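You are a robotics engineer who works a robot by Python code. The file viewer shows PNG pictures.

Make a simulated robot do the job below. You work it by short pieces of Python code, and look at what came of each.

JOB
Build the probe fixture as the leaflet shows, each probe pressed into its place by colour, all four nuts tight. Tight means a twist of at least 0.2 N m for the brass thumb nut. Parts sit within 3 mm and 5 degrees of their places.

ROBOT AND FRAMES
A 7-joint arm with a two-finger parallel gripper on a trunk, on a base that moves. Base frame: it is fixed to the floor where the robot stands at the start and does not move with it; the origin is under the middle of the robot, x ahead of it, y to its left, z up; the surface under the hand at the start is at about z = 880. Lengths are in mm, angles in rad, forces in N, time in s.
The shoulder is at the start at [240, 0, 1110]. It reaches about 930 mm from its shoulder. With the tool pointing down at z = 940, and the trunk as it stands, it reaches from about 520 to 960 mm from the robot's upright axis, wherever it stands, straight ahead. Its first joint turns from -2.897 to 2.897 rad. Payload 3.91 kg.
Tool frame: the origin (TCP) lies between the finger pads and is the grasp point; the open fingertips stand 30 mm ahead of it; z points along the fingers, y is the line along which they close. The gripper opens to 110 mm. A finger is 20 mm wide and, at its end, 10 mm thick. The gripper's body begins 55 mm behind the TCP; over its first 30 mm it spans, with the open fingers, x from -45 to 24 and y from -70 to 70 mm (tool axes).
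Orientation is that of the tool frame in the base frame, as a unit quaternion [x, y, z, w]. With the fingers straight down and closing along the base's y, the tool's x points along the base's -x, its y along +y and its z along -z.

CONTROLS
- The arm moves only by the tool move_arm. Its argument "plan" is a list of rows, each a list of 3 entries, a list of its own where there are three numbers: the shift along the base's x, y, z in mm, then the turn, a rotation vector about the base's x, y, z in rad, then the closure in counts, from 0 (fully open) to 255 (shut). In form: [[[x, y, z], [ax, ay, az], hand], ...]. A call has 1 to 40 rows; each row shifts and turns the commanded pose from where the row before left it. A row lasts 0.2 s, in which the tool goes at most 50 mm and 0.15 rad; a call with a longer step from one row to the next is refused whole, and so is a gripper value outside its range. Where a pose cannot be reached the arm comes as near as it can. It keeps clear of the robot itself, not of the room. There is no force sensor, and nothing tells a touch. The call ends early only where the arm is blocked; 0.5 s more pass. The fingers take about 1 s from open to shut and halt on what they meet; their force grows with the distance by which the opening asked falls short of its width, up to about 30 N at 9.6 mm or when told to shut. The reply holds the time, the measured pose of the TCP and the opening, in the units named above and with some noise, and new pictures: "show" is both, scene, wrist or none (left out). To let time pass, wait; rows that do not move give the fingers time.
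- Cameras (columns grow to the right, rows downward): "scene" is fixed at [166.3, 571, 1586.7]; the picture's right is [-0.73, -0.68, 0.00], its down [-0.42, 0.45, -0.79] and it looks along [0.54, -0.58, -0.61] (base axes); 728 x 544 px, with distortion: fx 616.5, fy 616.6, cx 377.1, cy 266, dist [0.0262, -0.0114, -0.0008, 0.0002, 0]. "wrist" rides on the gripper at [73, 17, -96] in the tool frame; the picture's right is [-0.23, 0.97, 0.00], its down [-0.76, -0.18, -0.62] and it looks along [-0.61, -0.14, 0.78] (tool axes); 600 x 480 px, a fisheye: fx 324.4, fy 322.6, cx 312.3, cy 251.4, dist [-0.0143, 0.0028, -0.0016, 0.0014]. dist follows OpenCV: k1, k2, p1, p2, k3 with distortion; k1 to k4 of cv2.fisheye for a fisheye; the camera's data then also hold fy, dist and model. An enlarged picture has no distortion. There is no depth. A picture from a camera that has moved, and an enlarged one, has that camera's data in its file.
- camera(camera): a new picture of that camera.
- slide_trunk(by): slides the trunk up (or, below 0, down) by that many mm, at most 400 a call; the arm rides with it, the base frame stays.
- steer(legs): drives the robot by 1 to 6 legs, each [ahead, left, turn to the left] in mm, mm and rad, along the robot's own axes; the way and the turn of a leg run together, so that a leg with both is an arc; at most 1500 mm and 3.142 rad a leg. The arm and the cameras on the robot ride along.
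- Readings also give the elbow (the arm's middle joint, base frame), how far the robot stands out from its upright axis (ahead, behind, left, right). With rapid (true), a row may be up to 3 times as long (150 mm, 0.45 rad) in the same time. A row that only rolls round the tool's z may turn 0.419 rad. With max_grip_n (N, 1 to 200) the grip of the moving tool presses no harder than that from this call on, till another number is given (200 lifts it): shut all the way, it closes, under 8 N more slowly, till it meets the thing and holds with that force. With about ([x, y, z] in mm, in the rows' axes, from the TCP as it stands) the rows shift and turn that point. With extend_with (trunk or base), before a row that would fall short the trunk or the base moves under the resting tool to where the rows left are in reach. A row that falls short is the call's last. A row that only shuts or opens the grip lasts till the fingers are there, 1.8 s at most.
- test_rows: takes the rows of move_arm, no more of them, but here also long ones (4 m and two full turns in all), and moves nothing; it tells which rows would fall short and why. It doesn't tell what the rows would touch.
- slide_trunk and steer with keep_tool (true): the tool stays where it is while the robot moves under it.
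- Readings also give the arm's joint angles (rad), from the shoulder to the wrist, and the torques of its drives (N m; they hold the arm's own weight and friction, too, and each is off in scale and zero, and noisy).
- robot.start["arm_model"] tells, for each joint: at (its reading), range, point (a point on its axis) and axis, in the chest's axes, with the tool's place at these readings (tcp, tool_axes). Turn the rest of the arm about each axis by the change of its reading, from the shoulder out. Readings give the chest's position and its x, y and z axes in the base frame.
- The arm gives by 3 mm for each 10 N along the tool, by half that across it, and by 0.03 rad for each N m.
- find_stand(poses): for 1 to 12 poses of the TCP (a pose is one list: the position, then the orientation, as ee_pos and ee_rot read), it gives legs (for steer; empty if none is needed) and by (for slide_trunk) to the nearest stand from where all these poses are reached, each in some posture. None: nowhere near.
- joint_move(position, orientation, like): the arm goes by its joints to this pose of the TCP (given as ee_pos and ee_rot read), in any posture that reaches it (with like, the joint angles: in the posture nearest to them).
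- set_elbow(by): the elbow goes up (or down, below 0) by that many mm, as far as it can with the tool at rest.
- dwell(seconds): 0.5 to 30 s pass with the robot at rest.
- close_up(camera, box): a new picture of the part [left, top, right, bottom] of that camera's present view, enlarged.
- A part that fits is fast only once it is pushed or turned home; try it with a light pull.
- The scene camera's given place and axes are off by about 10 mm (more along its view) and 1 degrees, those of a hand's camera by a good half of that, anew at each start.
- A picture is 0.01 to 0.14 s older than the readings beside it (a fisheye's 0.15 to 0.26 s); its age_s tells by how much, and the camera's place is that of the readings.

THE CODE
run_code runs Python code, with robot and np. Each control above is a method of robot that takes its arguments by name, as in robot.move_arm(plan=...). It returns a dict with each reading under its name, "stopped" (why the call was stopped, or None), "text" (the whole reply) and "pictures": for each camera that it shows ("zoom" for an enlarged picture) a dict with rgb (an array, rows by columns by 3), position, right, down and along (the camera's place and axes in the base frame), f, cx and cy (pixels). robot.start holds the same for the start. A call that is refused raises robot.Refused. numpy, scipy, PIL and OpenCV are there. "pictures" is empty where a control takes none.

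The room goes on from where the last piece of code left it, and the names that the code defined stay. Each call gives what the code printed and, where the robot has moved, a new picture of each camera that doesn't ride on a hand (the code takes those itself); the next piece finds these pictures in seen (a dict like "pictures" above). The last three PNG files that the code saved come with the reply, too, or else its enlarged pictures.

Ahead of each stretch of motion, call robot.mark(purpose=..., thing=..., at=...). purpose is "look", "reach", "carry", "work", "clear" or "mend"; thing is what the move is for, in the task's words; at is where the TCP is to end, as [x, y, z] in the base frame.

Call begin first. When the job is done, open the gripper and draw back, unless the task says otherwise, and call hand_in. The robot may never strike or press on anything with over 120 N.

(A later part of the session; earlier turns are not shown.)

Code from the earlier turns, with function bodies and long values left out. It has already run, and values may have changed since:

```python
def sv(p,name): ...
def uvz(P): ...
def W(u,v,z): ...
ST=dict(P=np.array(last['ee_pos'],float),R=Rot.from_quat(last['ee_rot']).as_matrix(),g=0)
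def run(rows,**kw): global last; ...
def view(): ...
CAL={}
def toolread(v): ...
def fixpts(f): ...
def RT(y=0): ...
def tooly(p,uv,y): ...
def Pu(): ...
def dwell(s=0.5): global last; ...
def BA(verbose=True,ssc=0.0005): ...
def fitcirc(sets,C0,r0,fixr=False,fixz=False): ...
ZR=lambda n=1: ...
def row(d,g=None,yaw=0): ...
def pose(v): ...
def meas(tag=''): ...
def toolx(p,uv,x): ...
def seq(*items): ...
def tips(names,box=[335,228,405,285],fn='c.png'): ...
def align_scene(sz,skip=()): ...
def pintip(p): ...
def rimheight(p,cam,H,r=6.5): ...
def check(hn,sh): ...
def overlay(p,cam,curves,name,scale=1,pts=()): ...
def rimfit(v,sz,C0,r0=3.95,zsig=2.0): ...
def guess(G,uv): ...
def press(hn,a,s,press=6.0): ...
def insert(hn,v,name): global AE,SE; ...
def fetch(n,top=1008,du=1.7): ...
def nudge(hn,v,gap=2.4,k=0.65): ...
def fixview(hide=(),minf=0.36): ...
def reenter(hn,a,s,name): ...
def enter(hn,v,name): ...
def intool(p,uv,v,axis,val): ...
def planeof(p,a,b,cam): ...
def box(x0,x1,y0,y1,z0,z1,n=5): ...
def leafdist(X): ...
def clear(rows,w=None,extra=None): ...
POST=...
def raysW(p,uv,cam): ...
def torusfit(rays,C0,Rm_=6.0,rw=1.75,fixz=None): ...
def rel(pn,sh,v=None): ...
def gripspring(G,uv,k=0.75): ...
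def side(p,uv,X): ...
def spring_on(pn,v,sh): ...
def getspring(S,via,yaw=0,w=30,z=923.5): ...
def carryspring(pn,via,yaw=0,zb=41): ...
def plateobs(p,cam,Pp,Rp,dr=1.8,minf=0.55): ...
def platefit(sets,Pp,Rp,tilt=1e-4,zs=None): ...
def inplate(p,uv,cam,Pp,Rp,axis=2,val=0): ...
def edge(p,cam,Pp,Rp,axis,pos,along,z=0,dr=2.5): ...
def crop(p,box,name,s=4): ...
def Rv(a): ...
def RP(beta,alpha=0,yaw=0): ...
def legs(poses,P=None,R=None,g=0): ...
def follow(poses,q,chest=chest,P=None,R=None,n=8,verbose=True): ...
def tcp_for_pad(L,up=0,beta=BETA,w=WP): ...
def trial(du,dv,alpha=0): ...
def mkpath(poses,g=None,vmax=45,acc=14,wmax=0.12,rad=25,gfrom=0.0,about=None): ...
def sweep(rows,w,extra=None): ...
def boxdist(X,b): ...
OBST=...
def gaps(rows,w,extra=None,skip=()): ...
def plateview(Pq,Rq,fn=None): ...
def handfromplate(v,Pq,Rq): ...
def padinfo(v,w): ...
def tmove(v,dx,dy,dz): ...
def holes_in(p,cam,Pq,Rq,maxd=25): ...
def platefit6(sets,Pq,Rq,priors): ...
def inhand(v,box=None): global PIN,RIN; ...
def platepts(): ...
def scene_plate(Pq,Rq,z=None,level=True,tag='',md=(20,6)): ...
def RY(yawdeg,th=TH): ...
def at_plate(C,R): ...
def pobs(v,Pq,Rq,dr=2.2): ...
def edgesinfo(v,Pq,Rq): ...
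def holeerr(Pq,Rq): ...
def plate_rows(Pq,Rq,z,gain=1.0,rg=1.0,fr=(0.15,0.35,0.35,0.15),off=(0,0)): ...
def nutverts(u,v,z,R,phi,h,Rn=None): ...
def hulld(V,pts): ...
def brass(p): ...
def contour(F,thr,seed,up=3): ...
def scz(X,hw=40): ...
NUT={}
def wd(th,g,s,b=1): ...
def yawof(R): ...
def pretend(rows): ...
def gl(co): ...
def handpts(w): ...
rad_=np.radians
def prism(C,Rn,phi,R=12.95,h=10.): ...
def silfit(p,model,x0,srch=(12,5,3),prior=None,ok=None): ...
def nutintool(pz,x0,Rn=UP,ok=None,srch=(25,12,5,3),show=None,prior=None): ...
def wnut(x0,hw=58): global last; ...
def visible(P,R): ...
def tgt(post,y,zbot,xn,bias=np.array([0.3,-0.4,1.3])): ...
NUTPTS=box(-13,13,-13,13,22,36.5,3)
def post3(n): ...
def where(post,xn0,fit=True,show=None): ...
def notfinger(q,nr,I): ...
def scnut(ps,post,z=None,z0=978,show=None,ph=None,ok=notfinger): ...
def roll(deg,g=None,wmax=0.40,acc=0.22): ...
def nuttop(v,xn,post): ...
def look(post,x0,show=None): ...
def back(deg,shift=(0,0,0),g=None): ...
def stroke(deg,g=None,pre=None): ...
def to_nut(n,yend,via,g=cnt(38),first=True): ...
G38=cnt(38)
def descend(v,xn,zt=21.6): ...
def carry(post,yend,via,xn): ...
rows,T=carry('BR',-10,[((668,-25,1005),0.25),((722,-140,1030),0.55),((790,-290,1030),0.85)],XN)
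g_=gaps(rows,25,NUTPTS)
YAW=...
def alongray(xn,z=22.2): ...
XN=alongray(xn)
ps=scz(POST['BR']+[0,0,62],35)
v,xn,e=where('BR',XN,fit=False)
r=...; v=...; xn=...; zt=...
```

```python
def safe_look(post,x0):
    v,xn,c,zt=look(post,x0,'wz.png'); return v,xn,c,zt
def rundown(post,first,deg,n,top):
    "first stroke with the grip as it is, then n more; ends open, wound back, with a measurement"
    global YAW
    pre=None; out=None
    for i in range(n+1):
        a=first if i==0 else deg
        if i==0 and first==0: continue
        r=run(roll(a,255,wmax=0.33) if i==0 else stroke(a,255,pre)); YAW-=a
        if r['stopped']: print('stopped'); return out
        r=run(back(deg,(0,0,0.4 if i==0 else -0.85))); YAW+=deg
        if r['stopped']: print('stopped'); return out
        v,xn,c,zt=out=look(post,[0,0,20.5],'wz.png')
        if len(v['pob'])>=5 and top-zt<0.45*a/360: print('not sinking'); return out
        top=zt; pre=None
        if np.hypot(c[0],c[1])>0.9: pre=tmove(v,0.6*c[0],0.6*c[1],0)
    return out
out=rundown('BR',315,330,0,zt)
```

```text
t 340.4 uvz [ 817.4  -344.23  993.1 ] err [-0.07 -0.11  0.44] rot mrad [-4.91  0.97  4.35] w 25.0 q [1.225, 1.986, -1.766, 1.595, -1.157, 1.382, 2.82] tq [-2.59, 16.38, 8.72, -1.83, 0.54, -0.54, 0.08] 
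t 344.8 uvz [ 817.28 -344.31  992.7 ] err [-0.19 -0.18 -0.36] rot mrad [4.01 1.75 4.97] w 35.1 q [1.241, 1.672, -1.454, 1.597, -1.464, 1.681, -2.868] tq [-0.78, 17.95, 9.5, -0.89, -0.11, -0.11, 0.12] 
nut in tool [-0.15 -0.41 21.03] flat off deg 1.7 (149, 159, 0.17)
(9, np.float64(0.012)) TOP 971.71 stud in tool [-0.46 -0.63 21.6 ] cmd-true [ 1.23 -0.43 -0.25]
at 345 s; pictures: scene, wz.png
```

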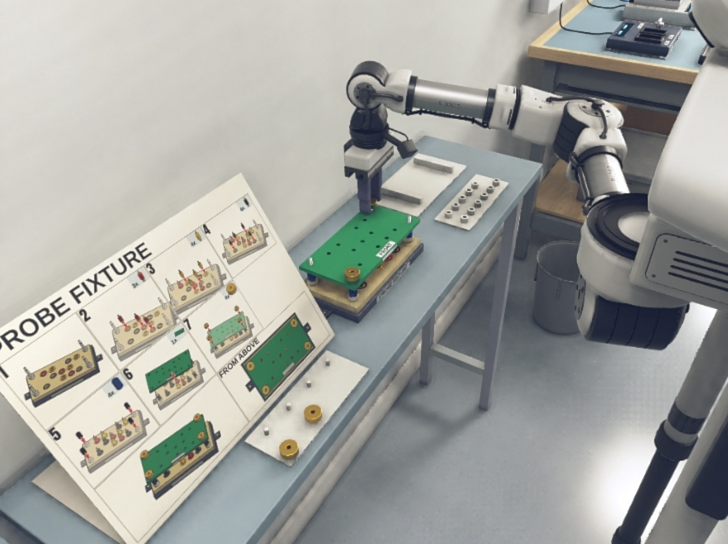

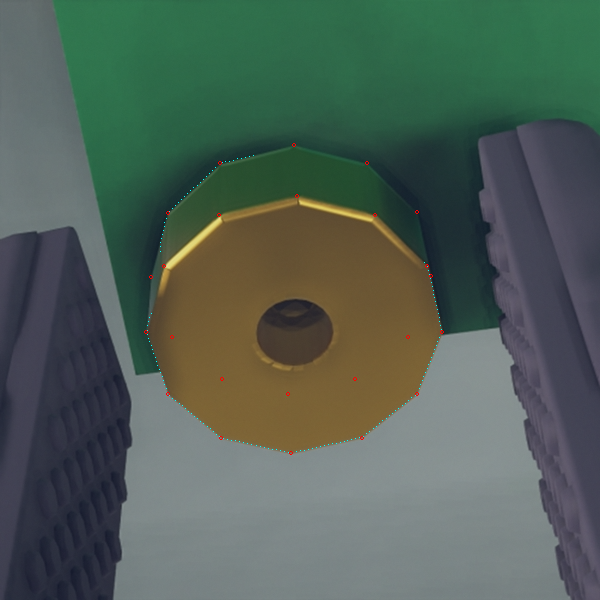

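```python
v,xn,c,zt=out
out=rundown('BR',0,330,3,zt)
```

```text
t 349.1 uvz [ 817.83 -344.12  990.7 ] err [ 0.37  0.   -2.36] rot mrad [-1.37  3.71 -2.75] w 23.3 q [1.227, 1.967, -1.752, 1.592, -1.171, 1.398, 2.827] tq [-1.43, 17.01, 8.18, -1.56, 0.62, 0.3, 0.13] 
t 353.4 uvz [ 815.81 -343.06  991.  ] err [-1.65  1.06 -1.21] rot mrad [0.02 2.01 1.01] w 35.3 q [1.241, 1.67, -1.457, 1.599, -1.466, 1.679, -2.861] tq [-0.84, 17.87, 9.93, -0.9, -0.05, -0.13, 0.07] 
nut in tool [-0.22 -0.4  20.26] flat off deg -4.9 (149, 154, 0.13)
(8, np.float64(0.005)) TOP 970.74 stud in tool [-0.61 -0.63 20.98] cmd-true [ 1.39 -0.48  0.49]
t 357.8 uvz [ 817.5  -342.82  990.8 ] err [ 0.04  1.3  -1.41] rot mrad [ 0.98  2.15 -4.58] w 23.5 q [1.229, 1.962, -1.747, 1.595, -1.176, 1.398, 2.833] tq [-0.23, 17.89, 8.38, -1.74, 0.48, 0.74, 0.04] 
t 362.2 uvz [ 816.65 -343.45  989.1 ] err [-0.82  0.67 -2.26] rot mrad [ 5.88 -0.38  1.02] w 35.4 q [1.243, 1.667, -1.457, 1.599, -1.466, 1.677, -2.861] tq [-1.07, 17.94, 9.72, -0.77, 0.0, -0.18, 0.09] 
nut in tool [-0.18 -0.64 19.13] flat off deg 7.6 (146, 168, 0.18)
(9, np.float64(0.009)) TOP 969.88 stud in tool [-0.51 -0.86 19.73] cmd-true [ 1.3  -0.62  1.74]
t 366.6 uvz [ 817.81 -344.22  989.4 ] err [-0.01  0.39 -1.96] rot mrad [-3.34  3.32 -0.12] w 24.7 q [1.229, 1.953, -1.745, 1.595, -1.187, 1.401, 2.833] tq [-1.84, 19.63, 11.58, -4.55, -0.13, -0.78, 0.08] 
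t 370.7 uvz [ 817.12 -343.15  990.6 ] err [-0.69  1.47  0.09] rot mrad [6.01 1.62 1.02] w 34.6 q [1.237, 1.665, -1.452, 1.593, -1.47, 1.684, -2.862] tq [-0.69, 17.94, 9.47, -0.38, -0.06, -0.09, 0.07] 
nut in tool [ 0.79 -0.43 20.72] flat off deg 10.1 (160, 167, 0.23)
(9, np.float64(0.009)) TOP 968.89 stud in tool [ 0.39 -0.64 21.45] cmd-true [ 0.73 -0.96  0.17]
at 371 s; pictures: scene, wz.png
```

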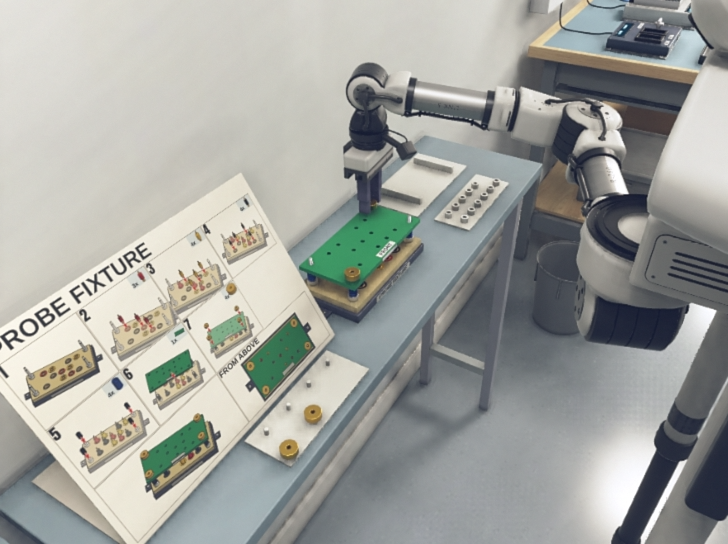

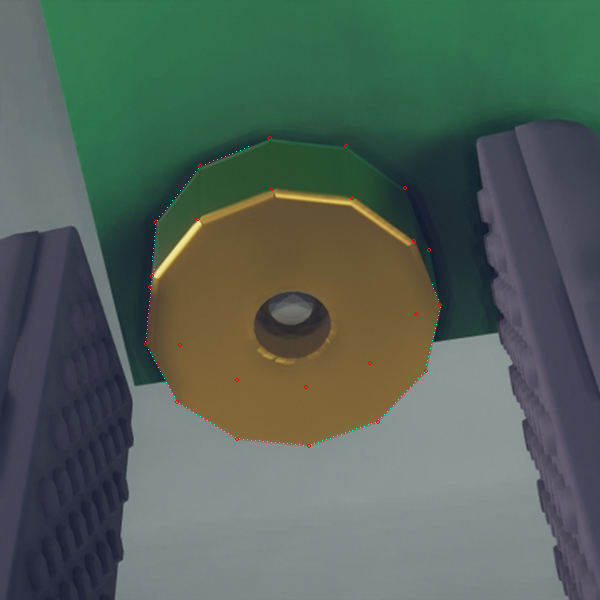

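```python
v,xn,c,zt=out
def flat():
    v,pz=wnut([0,0,20]); xn=nutintool(pz,[0,0,20],srch=(14,7,4,3),show='wz.png'); return np.degrees(xn[3])%30-15
r=run(stroke(70,255,tmove(v,0.2,-0.3,1.2))+seq(0)+[[[0,0,0],[0,0,0],255]]); YAW-=70; f0=flat()
for i in range(3):
    r=run(roll(37,255)+seq(1)); YAW-=37; f1=flat()
    stuck=abs((f1-f0-37+15)%30-15)<2.5; f0=f1; print('stuck',stuck)
    if stuck: break
```

```text
t 372.9 uvz [ 816.96 -344.34  989.2 ] err [-0.67  0.58 -0.1 ] rot mrad [ 5.33 -4.64  2.48] w 24.8 q [1.244, 1.691, -1.48, 1.602, -1.447, 1.651, -1.641] tq [0.56, 18.89, 9.83, -1.19, -0.1, 0.5, 0.07] 
nut in tool [-2.36 -0.46 22.3 ] flat off deg 7.6 (85, 128, 0.38)
t 373.8 uvz [ 817.42 -344.13  989.1 ] err [-0.22  0.79 -0.2 ] rot mrad [-0.36 -4.46  1.76] w 24.8 q [1.244, 1.717, -1.508, 1.6, -1.424, 1.627, -0.998] tq [0.53, 17.95, 8.89, -1.49, -0.2, 0.61, 0.11] 
nut in tool [-0.72 -0.09 19.93] flat off deg 8.5 (113, 130, 0.36)
stuck False
t 374.7 uvz [ 817.92 -342.81  989.2 ] err [ 0.28  2.11 -0.1 ] rot mrad [ 0.71 -7.95  3.45] w 24.8 q [1.248, 1.745, -1.532, 1.602, -1.396, 1.595, -0.36] tq [1.89, 18.55, 9.04, -1.22, 0.12, 1.08, 0.15] 
nut in tool [-0.71 -0.04 19.89] flat off deg 8.1 (136, 161, 0.35)
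stuck False
t 375.8 uvz [ 816.9  -344.63  987.7 ] err [-0.74  0.29 -1.6 ] rot mrad [ 0.09 -0.01  2.34] w 24.8 q [1.248, 1.758, -1.552, 1.6, -1.382, 1.585, 0.286] tq [-0.1, 17.76, 9.87, -1.07, -0.13, -0.14, 0.1] 
nut in tool [ 1.54 -0.08 20.14] flat off deg -4.1 (128, 150, 0.3)
stuck False
at 376 s; pictures: scene, wz.png
```

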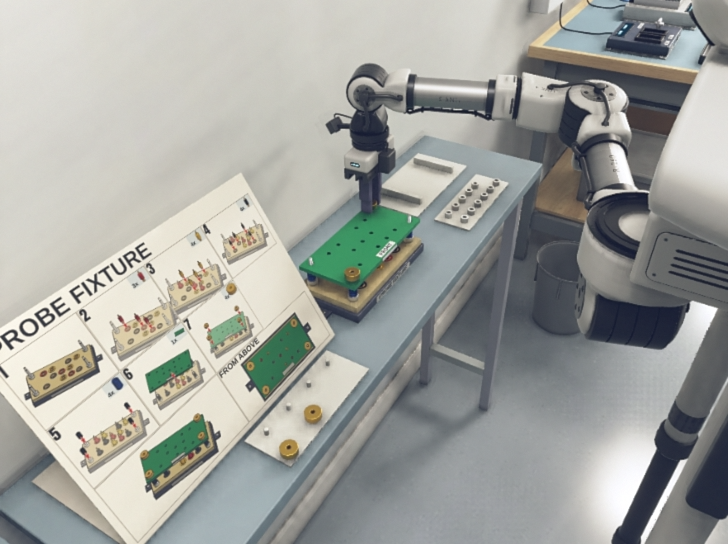

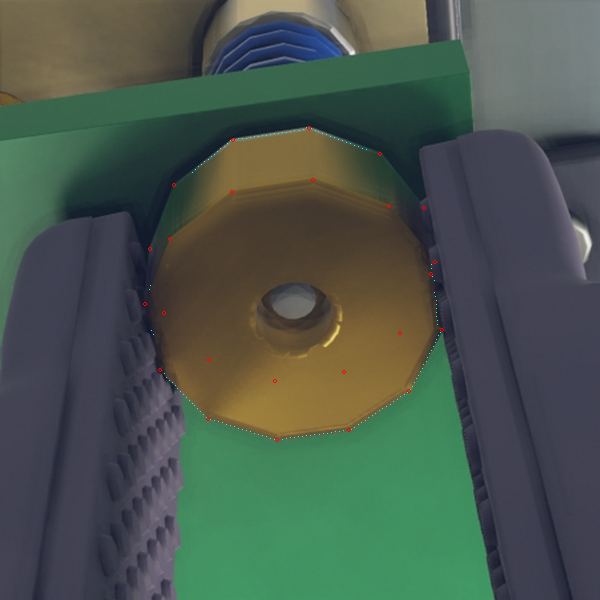

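```python
r=run(roll(39,255)); YAW-=39
r2=robot.dwell(seconds=0.5); print(r2['joint torques'][6]); f1=flat()
r=run(roll(4,255)); YAW-=4
r2=robot.dwell(seconds=0.5); print(r2['joint torques'][6]); f1=flat()
```

```text
t 376.9 uvz [ 817.44 -343.11  988.8 ] err [-0.2   1.81 -0.5 ] rot mrad [ 3.39 -5.78 11.58] w 24.2 q [1.25, 1.794, -1.587, 1.602, -1.344, 1.543, 0.948] tq [0.45, 17.94, 8.85, -2.67, -0.17, 0.68, 0.34] 
0.27
nut in tool [ 1.18  0.02 19.87] flat off deg -10.2 (98, 132, 0.3)
t 377.8 uvz [ 817.36 -343.    988.7 ] err [-0.27  1.93 -0.6 ] rot mrad [ 4.   -4.04 11.97] w 24.8 q [1.248, 1.798, -1.592, 1.6, -1.339, 1.539, 1.014] tq [1.18, 17.28, 8.04, -2.48, -0.53, 0.34, 0.38] 
0.28
nut in tool [ 1.26  0.   19.8 ] flat off deg -6.6 (107, 149, 0.28)
at 378 s; pictures: scene, wz.png
```

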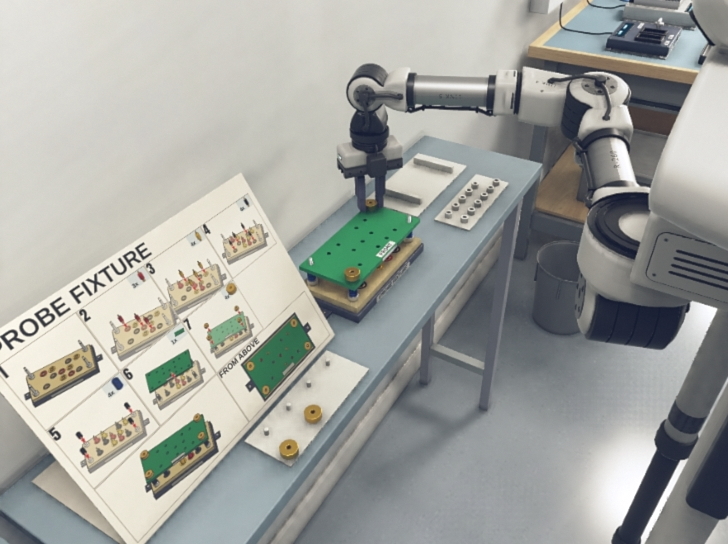

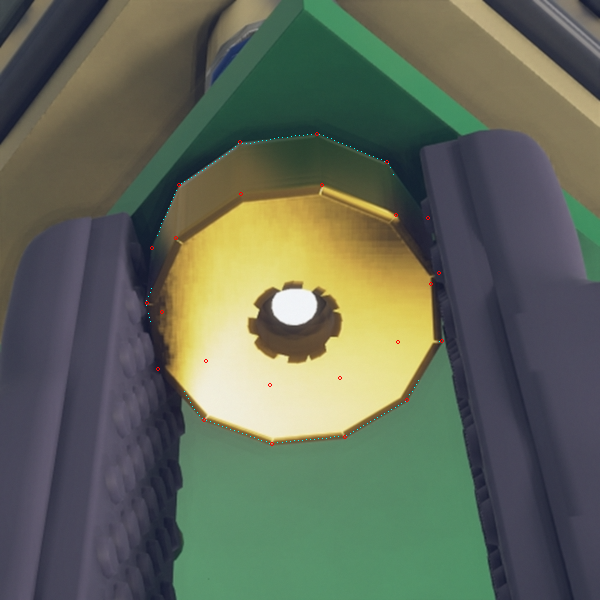

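```python
r=run(roll(60,255)); YAW-=60
r2=robot.dwell(seconds=0.5); print(r2['joint torques'][6])
v,xn,c,zt=look('BR',[0,0,20],'wz.png'); print(YAW,yawof(ST['R']))
ps=scz(POST['BR']+[0,0,56],35); sv(ps,'z.png')
```

```text
t 379.5 uvz [ 818.14 -344.09  987.9 ] err [ 0.51  0.83 -1.4 ] rot mrad [-2.47 -2.26 -5.36] w 24.5 q [1.243, 1.876, -1.669, 1.6, -1.269, 1.468, 2.059] tq [-0.55, 18.2, 9.94, -1.65, 0.24, -0.01, 0.07] 
-0.07
nut in tool [ 0.19  0.01 18.96] flat off deg -6.3 (183, 190, 0.22)
(3, np.float64(0.0)) TOP 968.72 stud in tool [ 0.03 -0.19 19.28] cmd-true [ 1.12 -0.77  1.3 ]
-279.0 80.99999999999999
at 380 s; pictures: scene, wz.png, z.png
```

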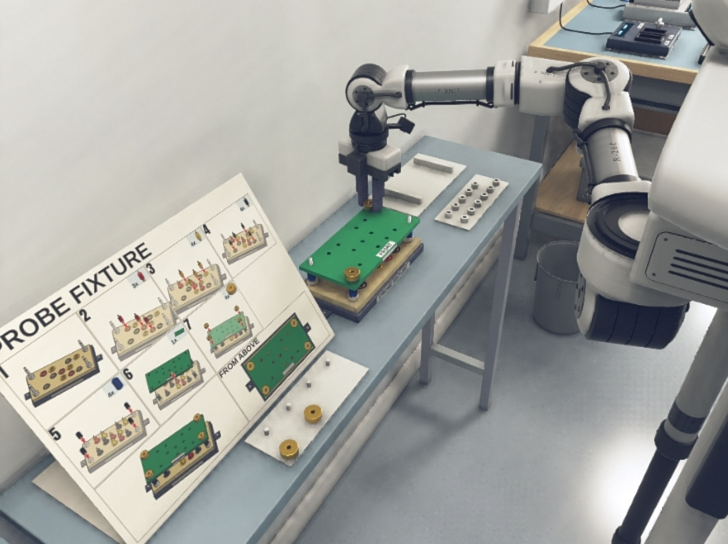

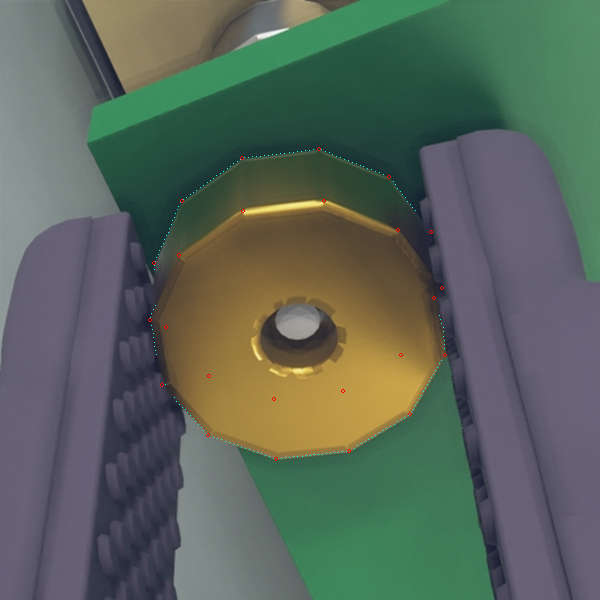

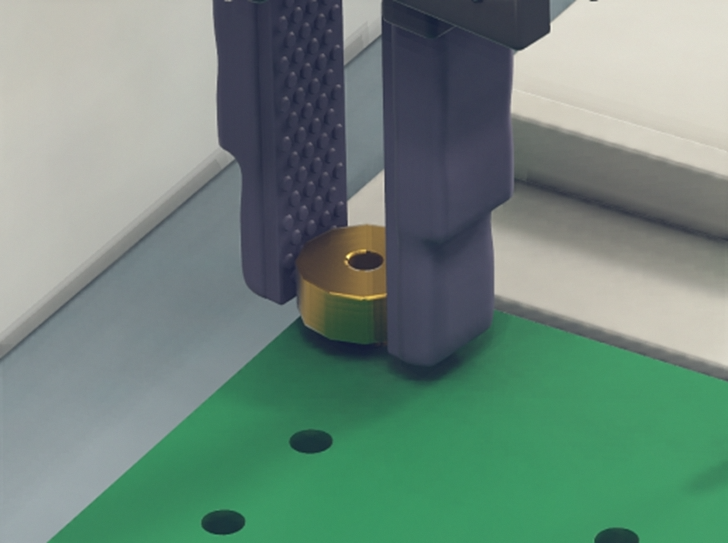

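```python
r=run(roll(5,255)); YAW-=5
r2=robot.dwell(seconds=0.5); print(r2['joint torques'][6]); f1=flat()
```

```text
t 380.6 uvz [ 818.25 -343.6   988.  ] err [ 0.62  1.32 -1.3 ] rot mrad [-6.34  0.27 -1.51] w 24.4 q [1.239, 1.883, -1.676, 1.6, -1.264, 1.461, 2.143] tq [-0.43, 17.75, 9.39, -2.12, 0.03, -0.07, -0.08] 
0.08
nut in tool [ 0.58  0.02 18.95] flat off deg -1.3 (163, 172, 0.16)
at 381 s; pictures: scene, wz.png
```

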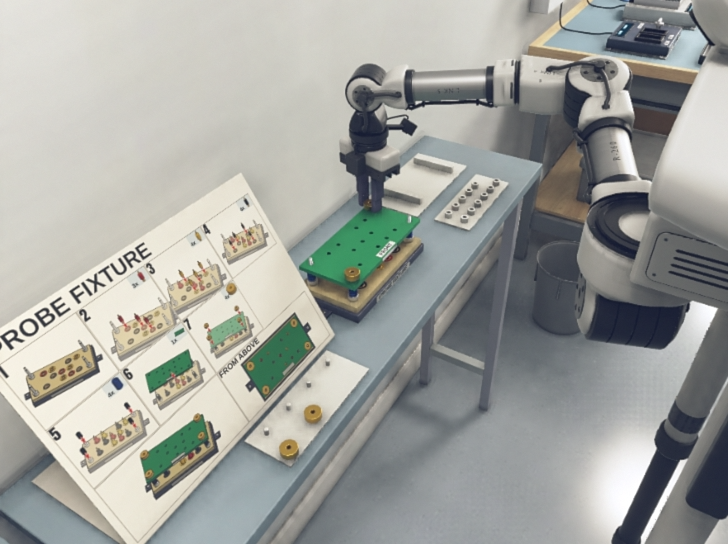

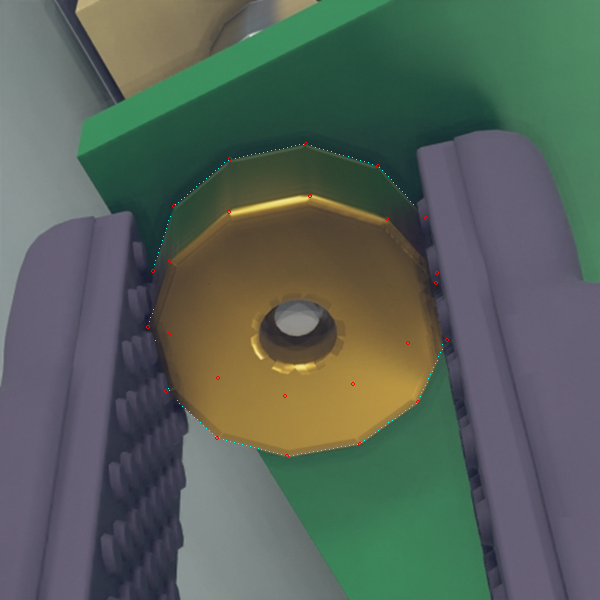

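```python
r=run(roll(7,255)); YAW-=7
r2=robot.dwell(seconds=0.5); print(r2['joint torques'][6]); f1=flat()
```

```text
t 381.6 uvz [ 817.91 -344.24  988.  ] err [ 0.27  0.68 -1.3 ] rot mrad [-4.38 -2.76 10.24] w 23.5 q [1.241, 1.894, -1.686, 1.6, -1.253, 1.45, 2.253] tq [0.22, 17.57, 8.82, -2.18, 0.23, 0.3, 0.2] 
0.05
nut in tool [-0.03  0.02 18.92] flat off deg 5.2 (152, 160, 0.16)
at 382 s; pictures: scene, wz.png
```

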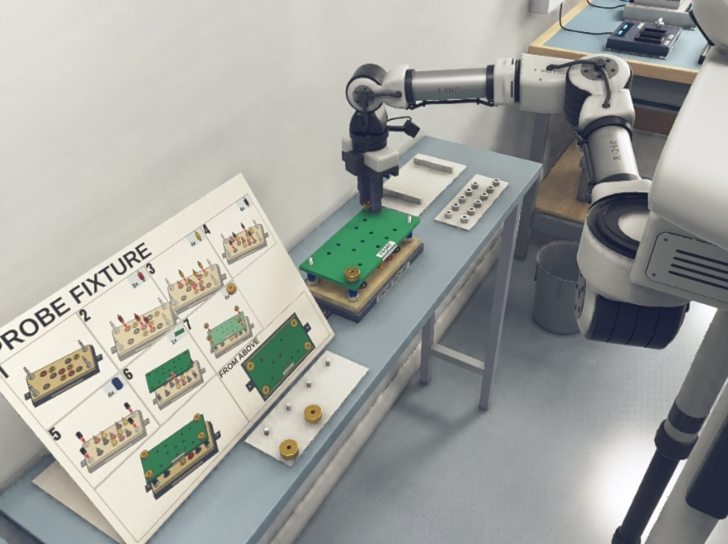

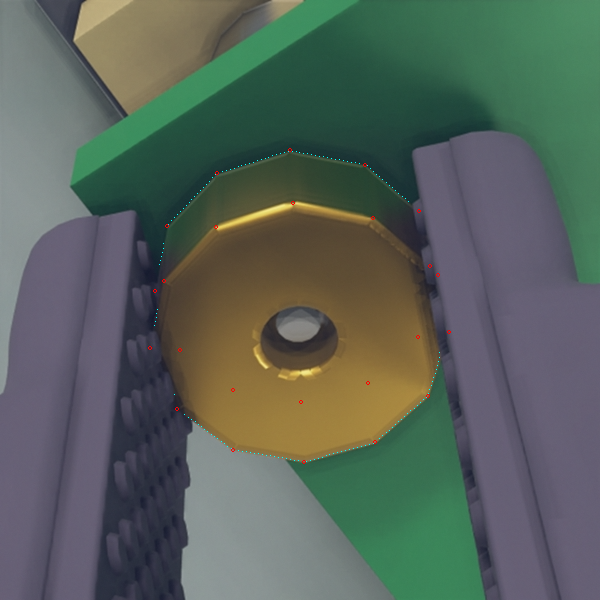

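```python
r=run(roll(7,255)); YAW-=7
r2=robot.dwell(seconds=0.5); print(r2['joint torques'][6]); f1=flat()
```

```text
t 382.6 uvz [ 818.11 -343.78  988.  ] err [ 0.48  1.14 -1.3 ] rot mrad [-0.98 -5.19 18.7 ] w 23.7 q [1.243, 1.902, -1.693, 1.602, -1.241, 1.44, 2.36] tq [0.52, 17.69, 8.61, -2.27, 0.49, 0.83, 0.45] 
0.32
nut in tool [ 0.53  0.01 19.01] flat off deg 11.5 (171, 183, 0.22)
at 383 s; pictures: scene, wz.png
```

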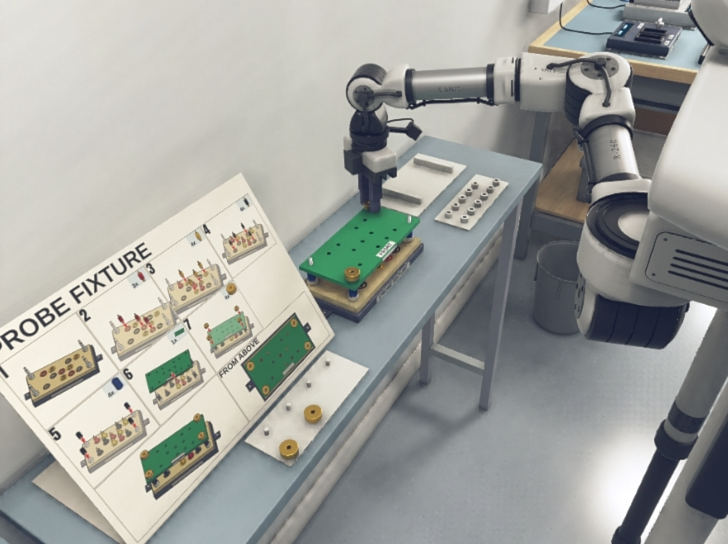

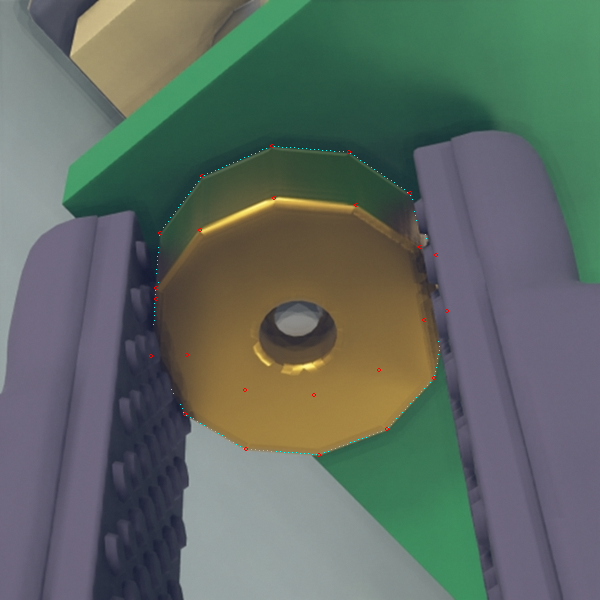

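```python
OBST['nBR']=(804,830,-357,-331,953,969)
def fetch(n,yend,via):
    global YAW
    x=NUT[n]; rows=to_nut(n,yend,via); g_=gaps(rows,38); t_=robot.test_rows(plan=rows)['text']; print(len(rows),g_,t_)
    if g_[1]<15 or 'every row' not in t_: return None
    robot.mark(purpose='clear',thing='brass thumb nut',at=(ST['P']+[0,0,24]).tolist())
    run(seq(('g',G38)))
    robot.mark(purpose='reach',thing='brass thumb nut',at=W(x[0],x[1],921).tolist())
    run(rows+seq(2)); YAW=yend
    v=view(); v['P'],v['Rt']=toolread(v); x0=v['Rt'].T@(W(x[0],x[1],899.1)-v['P']); print(x0)
    v,pz=wnut(x0); xn=nutintool(pz,x0,show='wz.png'); print('world',uvz(v['P']+v['Rt']@xn[:3])); return v,xn
v,xn=fetch('n3',-138,[((785,-290,1024),0.15),((715,-130,1026),0.5),((672,5,1003),0.78)])
```

```text
24 ({'table': 36.5, 'plate': 7.8, 'probes': 19.7, 'pBR': 7.2, 'pFL': 30.6, 'nFL': 26.5, 'nBR': 0.9}, 43.4) every row is in reach
t 383.9 uvz [ 816.14 -344.36  988.5 ] err [-1.5   0.56 -0.8 ] rot mrad [-2.51  2.93  3.1 ] w 37.5 q [1.239, 1.904, -1.696, 1.6, -1.239, 1.445, 2.375] tq [-0.42, 16.85, 8.9, -1.81, -0.18, -0.17, 0.03] 
t 389.2 uvz [662.14  74.76 946.7 ] err [ 1.83 -0.2   0.2 ] rot mrad [-0.74 -2.13  2.1 ] w 37.5 q [0.599, 1.717, -1.536, 2.194, -1.433, 1.515, 0.859] tq [-0.52, 13.21, 9.17, -0.97, -0.17, -0.15, 0.1] 
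[-1.19 -1.92 47.6 ]
nut in tool [-1.55 -1.4  45.63] flat off deg 0.2 (190, 195, 0.35)
world [660.09  74.64 901.07]
at 389 s; pictures: scene, wz.png
```

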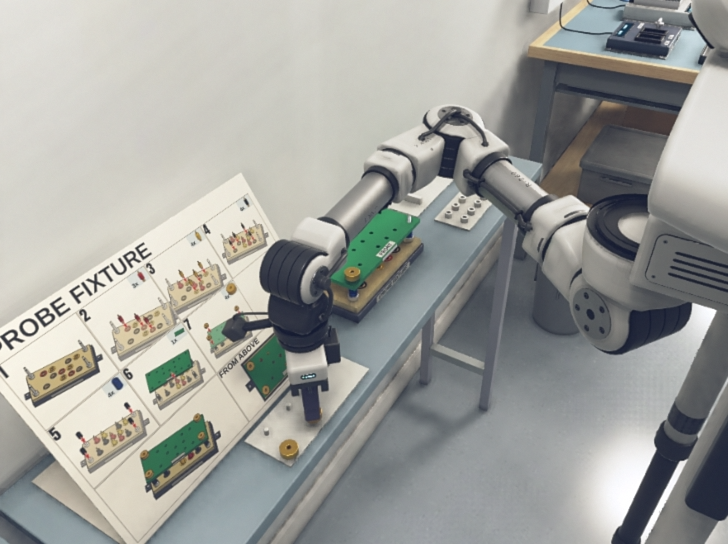

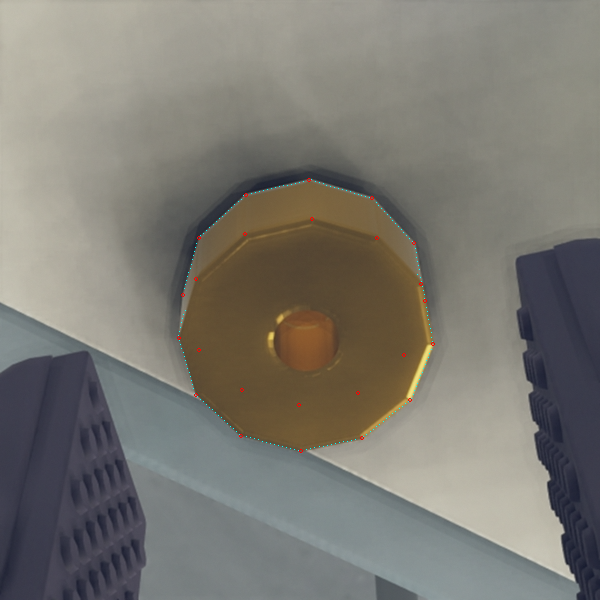

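```python
v,xn=descend(v,xn)
```

```text
t 390.5 uvz [657.57  74.96 921.4 ] err [-0.61  0.3  -0.67] rot mrad [-0.74 -2.13  2.1 ] w 37.5 q [0.597, 1.693, -1.592, 2.213, -1.485, 1.484, 0.876] tq [-0.24, 13.01, 9.06, -0.37, -0.11, -0.16, 0.05] 
nut in tool [ 2.08  0.87 21.81] flat off deg -0.1 (216, 230, 0.45)
at 391 s; pictures: scene, wz.png
```

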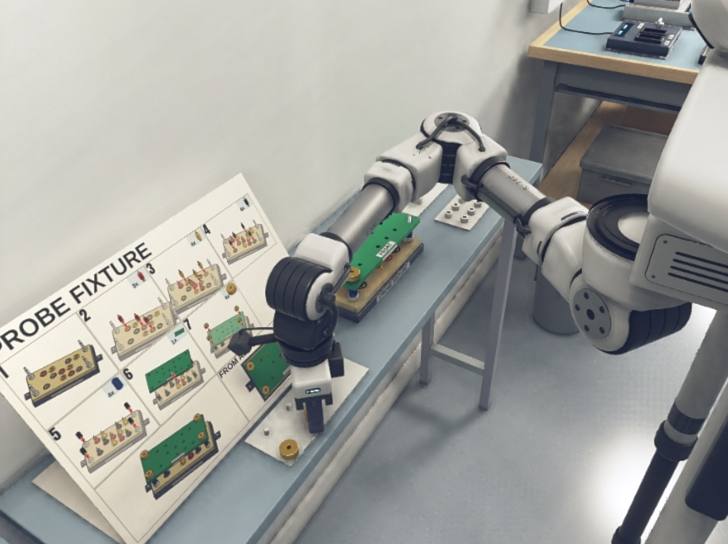

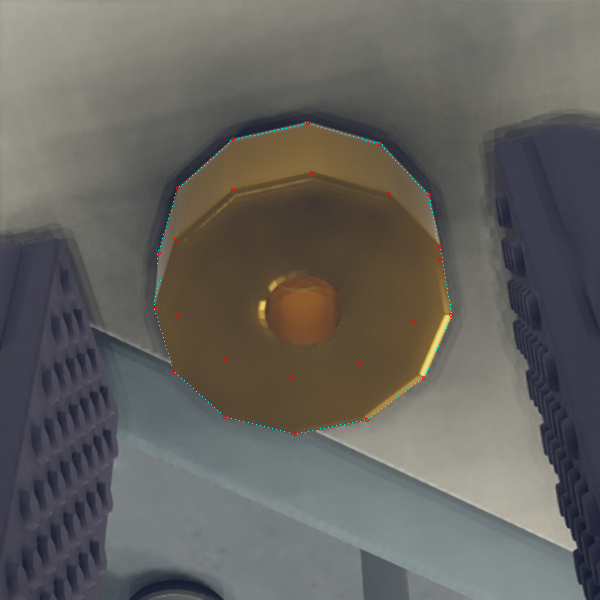

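```python
r=run(seq(tmove(v,0.7*xn[0],0.6*xn[1],0),('g',255)))
XN=np.array([0.2,-0.08,22.0,0.26])
rows,T=carry('FR',-10,[((668,15,1000),0.22),((695,-140,1028),0.55),((724,-290,1028),0.85)],XN)
g_=gaps(rows,25,NUTPTS); print(len(rows),g_,robot.test_rows(plan=rows)['text'])
if 23<r['gripper_width']<26.5 and g_[1]>15 and g_[0].get('nFL',99)>10:
    robot.mark(purpose='carry',thing='brass thumb nut',at=W(*(T-[0,0,11])).tolist())
    r=run(rows+seq(2)); YAW=-10.; print(r["joints allow a turn about the tool's z of"])
    v,xn,e=where('FR',XN,show='wz.png')
    ps=scz(POST['FR']+[0,0,62],35); sv(ps,'z.png')
```

```text
t 391.4 uvz [658.41  75.49 921.6 ] err [-1.21  0.24 -0.47] rot mrad [-0.74 -2.13  2.1 ] w 24.9 q [0.593, 1.693, -1.592, 2.206, -1.487, 1.484, 0.873] tq [-0.73, 13.21, 9.22, -0.75, -0.04, -0.1, 0.02] 
20 ({'table': 7.7, 'plate': 15.8, 'probes': 31.9, 'pFR': 4.4, 'pFL': 28.3, 'nFL': 22.7}, 32.9) every row is in reach
t 396.2 uvz [ 734.14 -344.63 1006.9 ] err [0.92 0.42 1.  ] rot mrad [2.5  1.55 3.53] w 24.9 q [1.454, 1.644, -1.375, 1.881, -1.44, 1.731, -2.525] tq [-0.65, 15.88, 10.0, -1.17, 0.05, 0.02, 0.03] 
[4.363, -0.349]
nut in tool [-0.17 -0.11 21.98] flat off deg -0.3 (134, 185, 0.34)
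(10, np.float64(0.021)) nut end off stud [ -0.11   0.04 970.3 ] tilt [ 0.87 -0.66] cmd-true [ 0.76 -1.24 -0.38]
at 396 s; pictures: scene, wz.png, z.png
```

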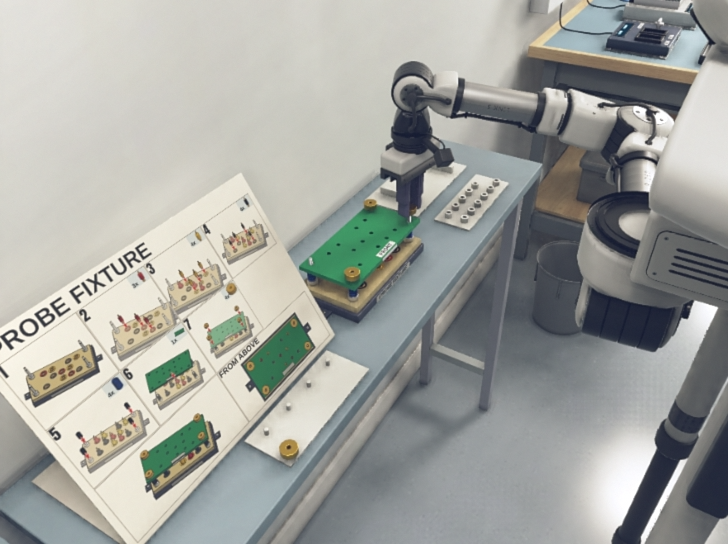

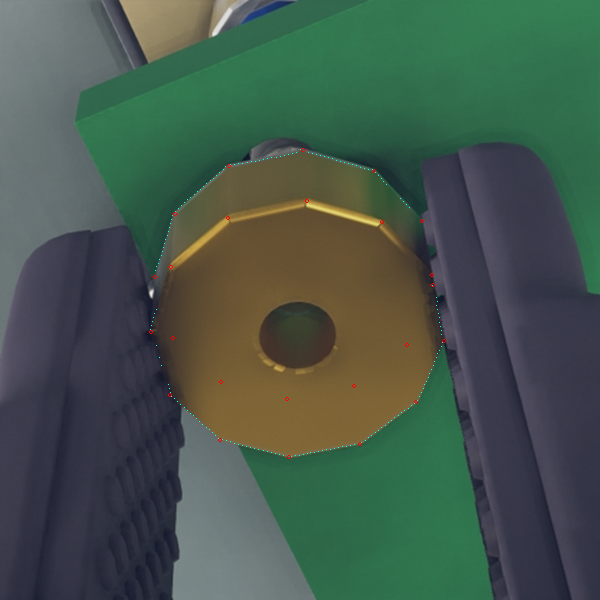

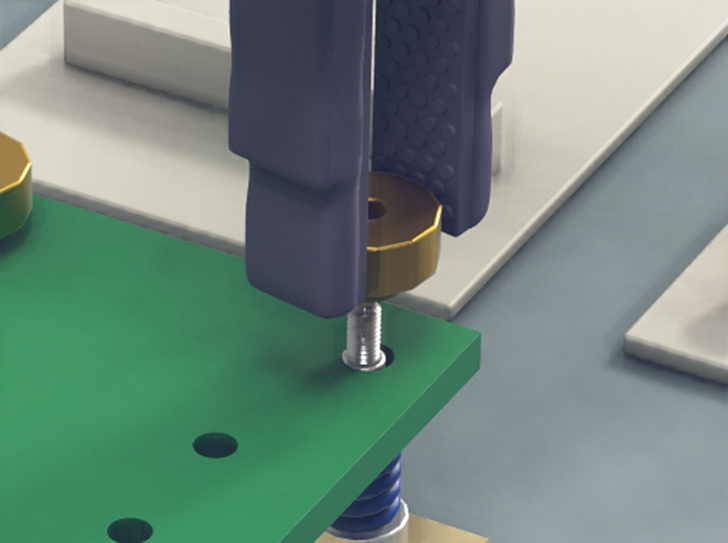

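```python
XN=alongray(xn); print(XN)
robot.mark(purpose='work',thing='brass thumb nut',at=(POST['FR']+[0,0,80]).tolist())
r=run(seq((0,0,-2.2),(0,0,-2.0),2))
v,xn,e=where('FR',XN,fit=False)
if np.hypot(e[0],e[1])<0.6:
    r=run(seq((-0.5*e[0],-0.5*e[1],-1.5),(0,0,-1.5),(0,0,-1.0),2))
    v,xn,e=where('FR',XN,fit=False)
    if e[2]<962.9:
        dz=e[2]-957.9+1.5
        r=run(seq((0,0,-dz*0.4),(0,0,-dz*0.35),(0,0,-dz*0.25),2))
        v,xn,c,zt=look('FR',XN[:3],'wz.png')
print(r["joints allow a turn about the tool's z of"]); print(robot.test_rows(plan=roll(310,255,wmax=0.33))['text'])
```

```text
[-0.31 -0.13 22.2   0.26]
t 397.1 uvz [ 732.84 -344.04 1002.5 ] err [-0.38  1.01  0.8 ] rot mrad [2.5  1.55 3.53] w 24.9 q [1.454, 1.639, -1.382, 1.883, -1.447, 1.726, -2.525] tq [-0.7, 15.19, 9.63, -0.7, 0.0, -0.08, 0.01] 
(10, np.float64(0.01)) nut end off stud [  0.22  -0.15 966.99] tilt [ 1.92 -1.88] cmd-true [ 0.6  -1.15 -1.48]
t 398.2 uvz [ 732.48 -343.34  997.6 ] err [-0.63  1.63 -0.1 ] rot mrad [2.5  1.55 3.53] w 24.9 q [1.456, 1.634, -1.391, 1.887, -1.456, 1.719, -2.524] tq [-0.19, 15.36, 9.76, -0.97, -0.02, -0.07, 0.06] 
(10, np.float64(0.015)) nut end off stud [  0.21   0.11 961.21] tilt [ 0.22 -0.9 ] cmd-true [ 0.44 -1.29  0.29]
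t 399.3 uvz [ 733.35 -343.13  994.3 ] err [0.24 1.85 1.41] rot mrad [ 2.11 -0.41  1.53] w 24.9 q [1.456, 1.628, -1.396, 1.89, -1.463, 1.714, -2.524] tq [-0.49, 14.37, 7.56, -0.26, 0.55, 0.27, 0.04] 
nut in tool [-0.32 -0.12 22.27] flat off deg -0.2 (133, 197, 0.32)
(9, np.float64(0.012)) TOP 972.65 stud in tool [-0.04 -0.21 21.83] cmd-true [ 0.43 -1.23 -1.58]
[5.061, -0.349]
every row is in reach
at 399 s; pictures: scene, wz.png
```

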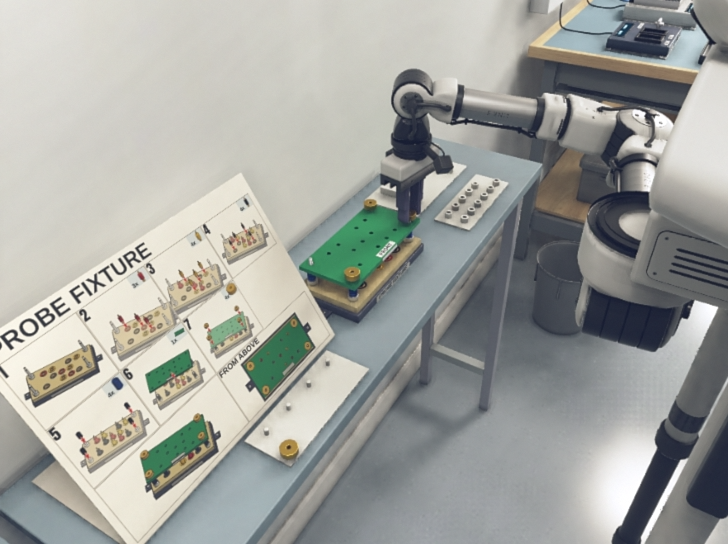

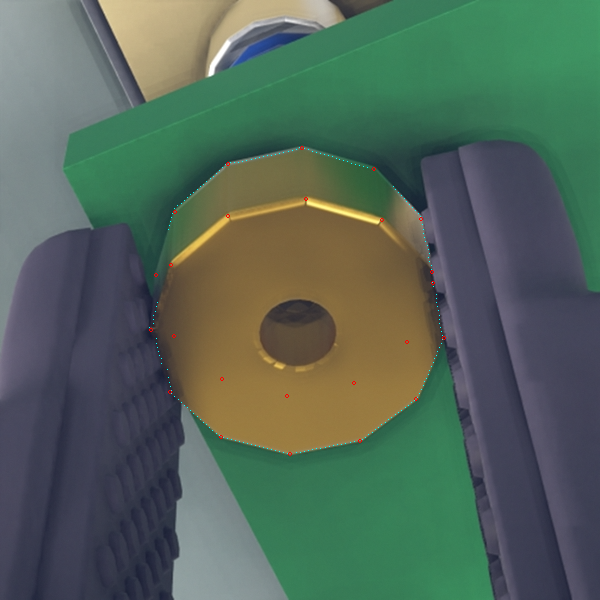

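```python
r=run(roll(285,255,wmax=0.33)); YAW-=285; print(r["joints allow a turn about the tool's z of"],r['elbow'])
if not r['stopped']:
    r=run(back(300,(0,0,0.2))); YAW+=300; print(r["joints allow a turn about the tool's z of"])
    out=look('FR',[0,0,20.5],'wz.png'); print(robot.test_rows(plan=roll(315,255))['text'])
```

```text
t 403.1 uvz [ 733.63 -344.62  993.  ] err [0.52 0.35 0.11] rot mrad [-1.75 -3.45 -0.86] w 24.9 q [1.477, 1.916, -1.602, 1.89, -1.251, 1.433, 2.396] tq [-0.07, 14.62, 7.12, -1.95, 0.56, 0.87, 0.11] 
[0.524, -5.411] [473.6, -355.0, 1237.2]
t 407.3 uvz [ 732.85 -344.45  991.5 ] err [-0.26  0.53 -1.59] rot mrad [4.   1.75 8.92] w 35.0 q [1.454, 1.613, -1.381, 1.885, -1.466, 1.735, -2.791] tq [-0.8, 15.18, 9.48, -1.12, 0.0, -0.03, 0.07] 
[5.76, -0.175]
nut in tool [-0.17 -0.06 19.67] flat off deg 0.4 (163, 203, 0.26)
(7, np.float64(0.012)) TOP 971.96 stud in tool [-0.51 -0.28 20.28] cmd-true [ 0.88 -1.16  0.85]
every row is in reach
at 407 s; pictures: scene, wz.png
```

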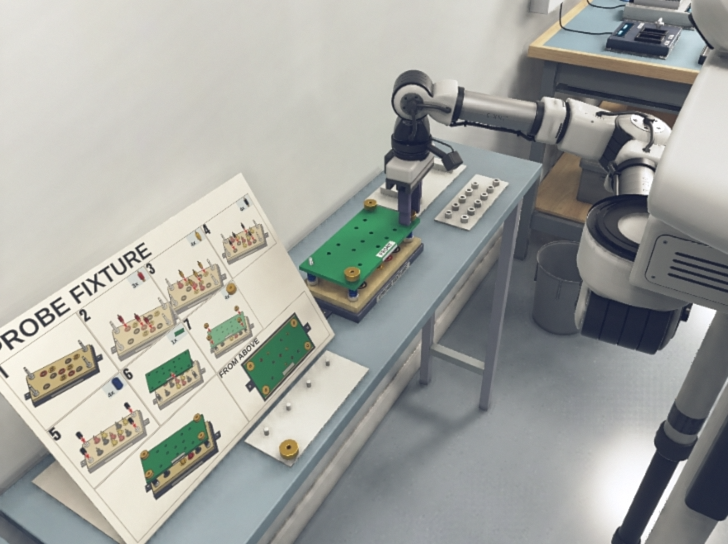

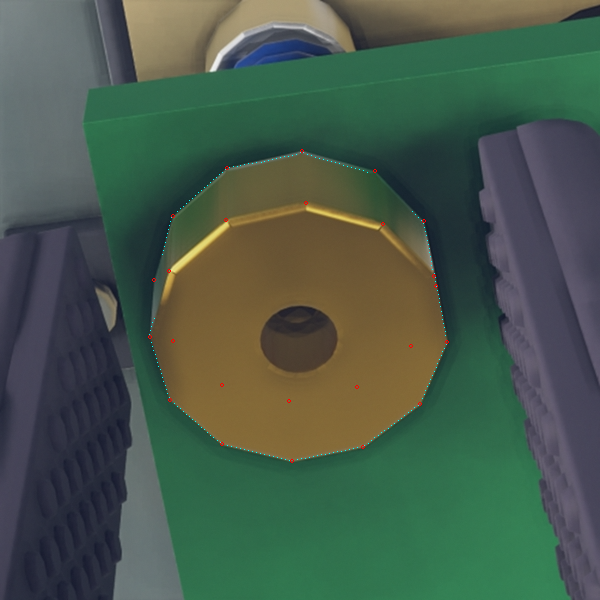

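```python
v,xn,c,zt=out
out=rundown('FR',0,325,3,zt); print(YAW,yawof(ST['R']))
```

```text
t 411.5 uvz [ 733.43 -344.58  989.7 ] err [ 0.33  0.4  -3.39] rot mrad [-1.61  3.6   0.33] w 23.2 q [1.473, 1.962, -1.639, 1.888, -1.216, 1.393, 2.813] tq [-0.62, 15.63, 9.81, -4.55, -0.4, -0.2, 0.05] 
t 415.9 uvz [ 732.2  -343.69  991.8 ] err [-0.91  1.29 -0.44] rot mrad [ 3.88 -0.25  4.97] w 35.2 q [1.456, 1.606, -1.382, 1.892, -1.475, 1.735, -2.787] tq [-0.88, 16.06, 9.55, -0.53, 0.01, -0.08, 0.1] 
nut in tool [-0.49 -0.44 20.26] flat off deg 11.3 (164, 206, 0.31)
(7, np.float64(0.011)) TOP 971.05 stud in tool [-0.71 -0.61 20.66] cmd-true [ 1.15 -1.48  0.53]
t 420.4 uvz [ 734.1  -343.91  990.7 ] err [ 0.53  1.4  -1.54] rot mrad [ 1.29  0.2  -5.94] w 23.3 q [1.475, 1.948, -1.628, 1.887, -1.223, 1.403, 2.82] tq [-0.31, 16.32, 9.75, -3.91, -0.59, -0.28, 0.04] 
t 424.7 uvz [ 732.93 -344.06  991.3 ] err [-0.63  1.24 -0.09] rot mrad [2.14 3.88 4.96] w 35.2 q [1.452, 1.609, -1.384, 1.888, -1.473, 1.738, -2.786] tq [-0.22, 15.18, 9.58, -1.31, 0.0, -0.13, 0.07] 
nut in tool [-0.43  0.43 19.56] flat off deg -2.5 (162, 206, 0.23)
(6, np.float64(0.005)) TOP 970.09 stud in tool [-0.77  0.22 20.17] cmd-true [ 1.56 -1.    1.13]
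t 429.0 uvz [ 734.61 -344.84  989.7 ] err [ 1.04  0.46 -1.69] rot mrad [-1.13  1.66 -1.46] w 23.3 q [1.473, 1.948, -1.628, 1.888, -1.227, 1.405, 2.82] tq [1.28, 16.83, 9.33, -4.25, -0.74, 0.4, 0.02] 
t 433.1 uvz [ 734.96 -344.61  989.9 ] err [ 1.4   0.69 -0.64] rot mrad [ 5.88 -0.38  1.02] w 35.2 q [1.449, 1.587, -1.381, 1.888, -1.491, 1.744, -2.784] tq [0.33, 15.81, 9.11, -0.48, -0.1, -0.15, 0.08] 
nut in tool [ 0.7   0.23 19.65] flat off deg 12.5 (162, 205, 0.28)
(6, np.float64(0.01)) TOP 969.21 stud in tool [ 0.42  0.04 20.16] cmd-true [ 0.42 -1.21  1.17]
5.0 5.000000000000173
at 433 s; pictures: scene, wz.png
```

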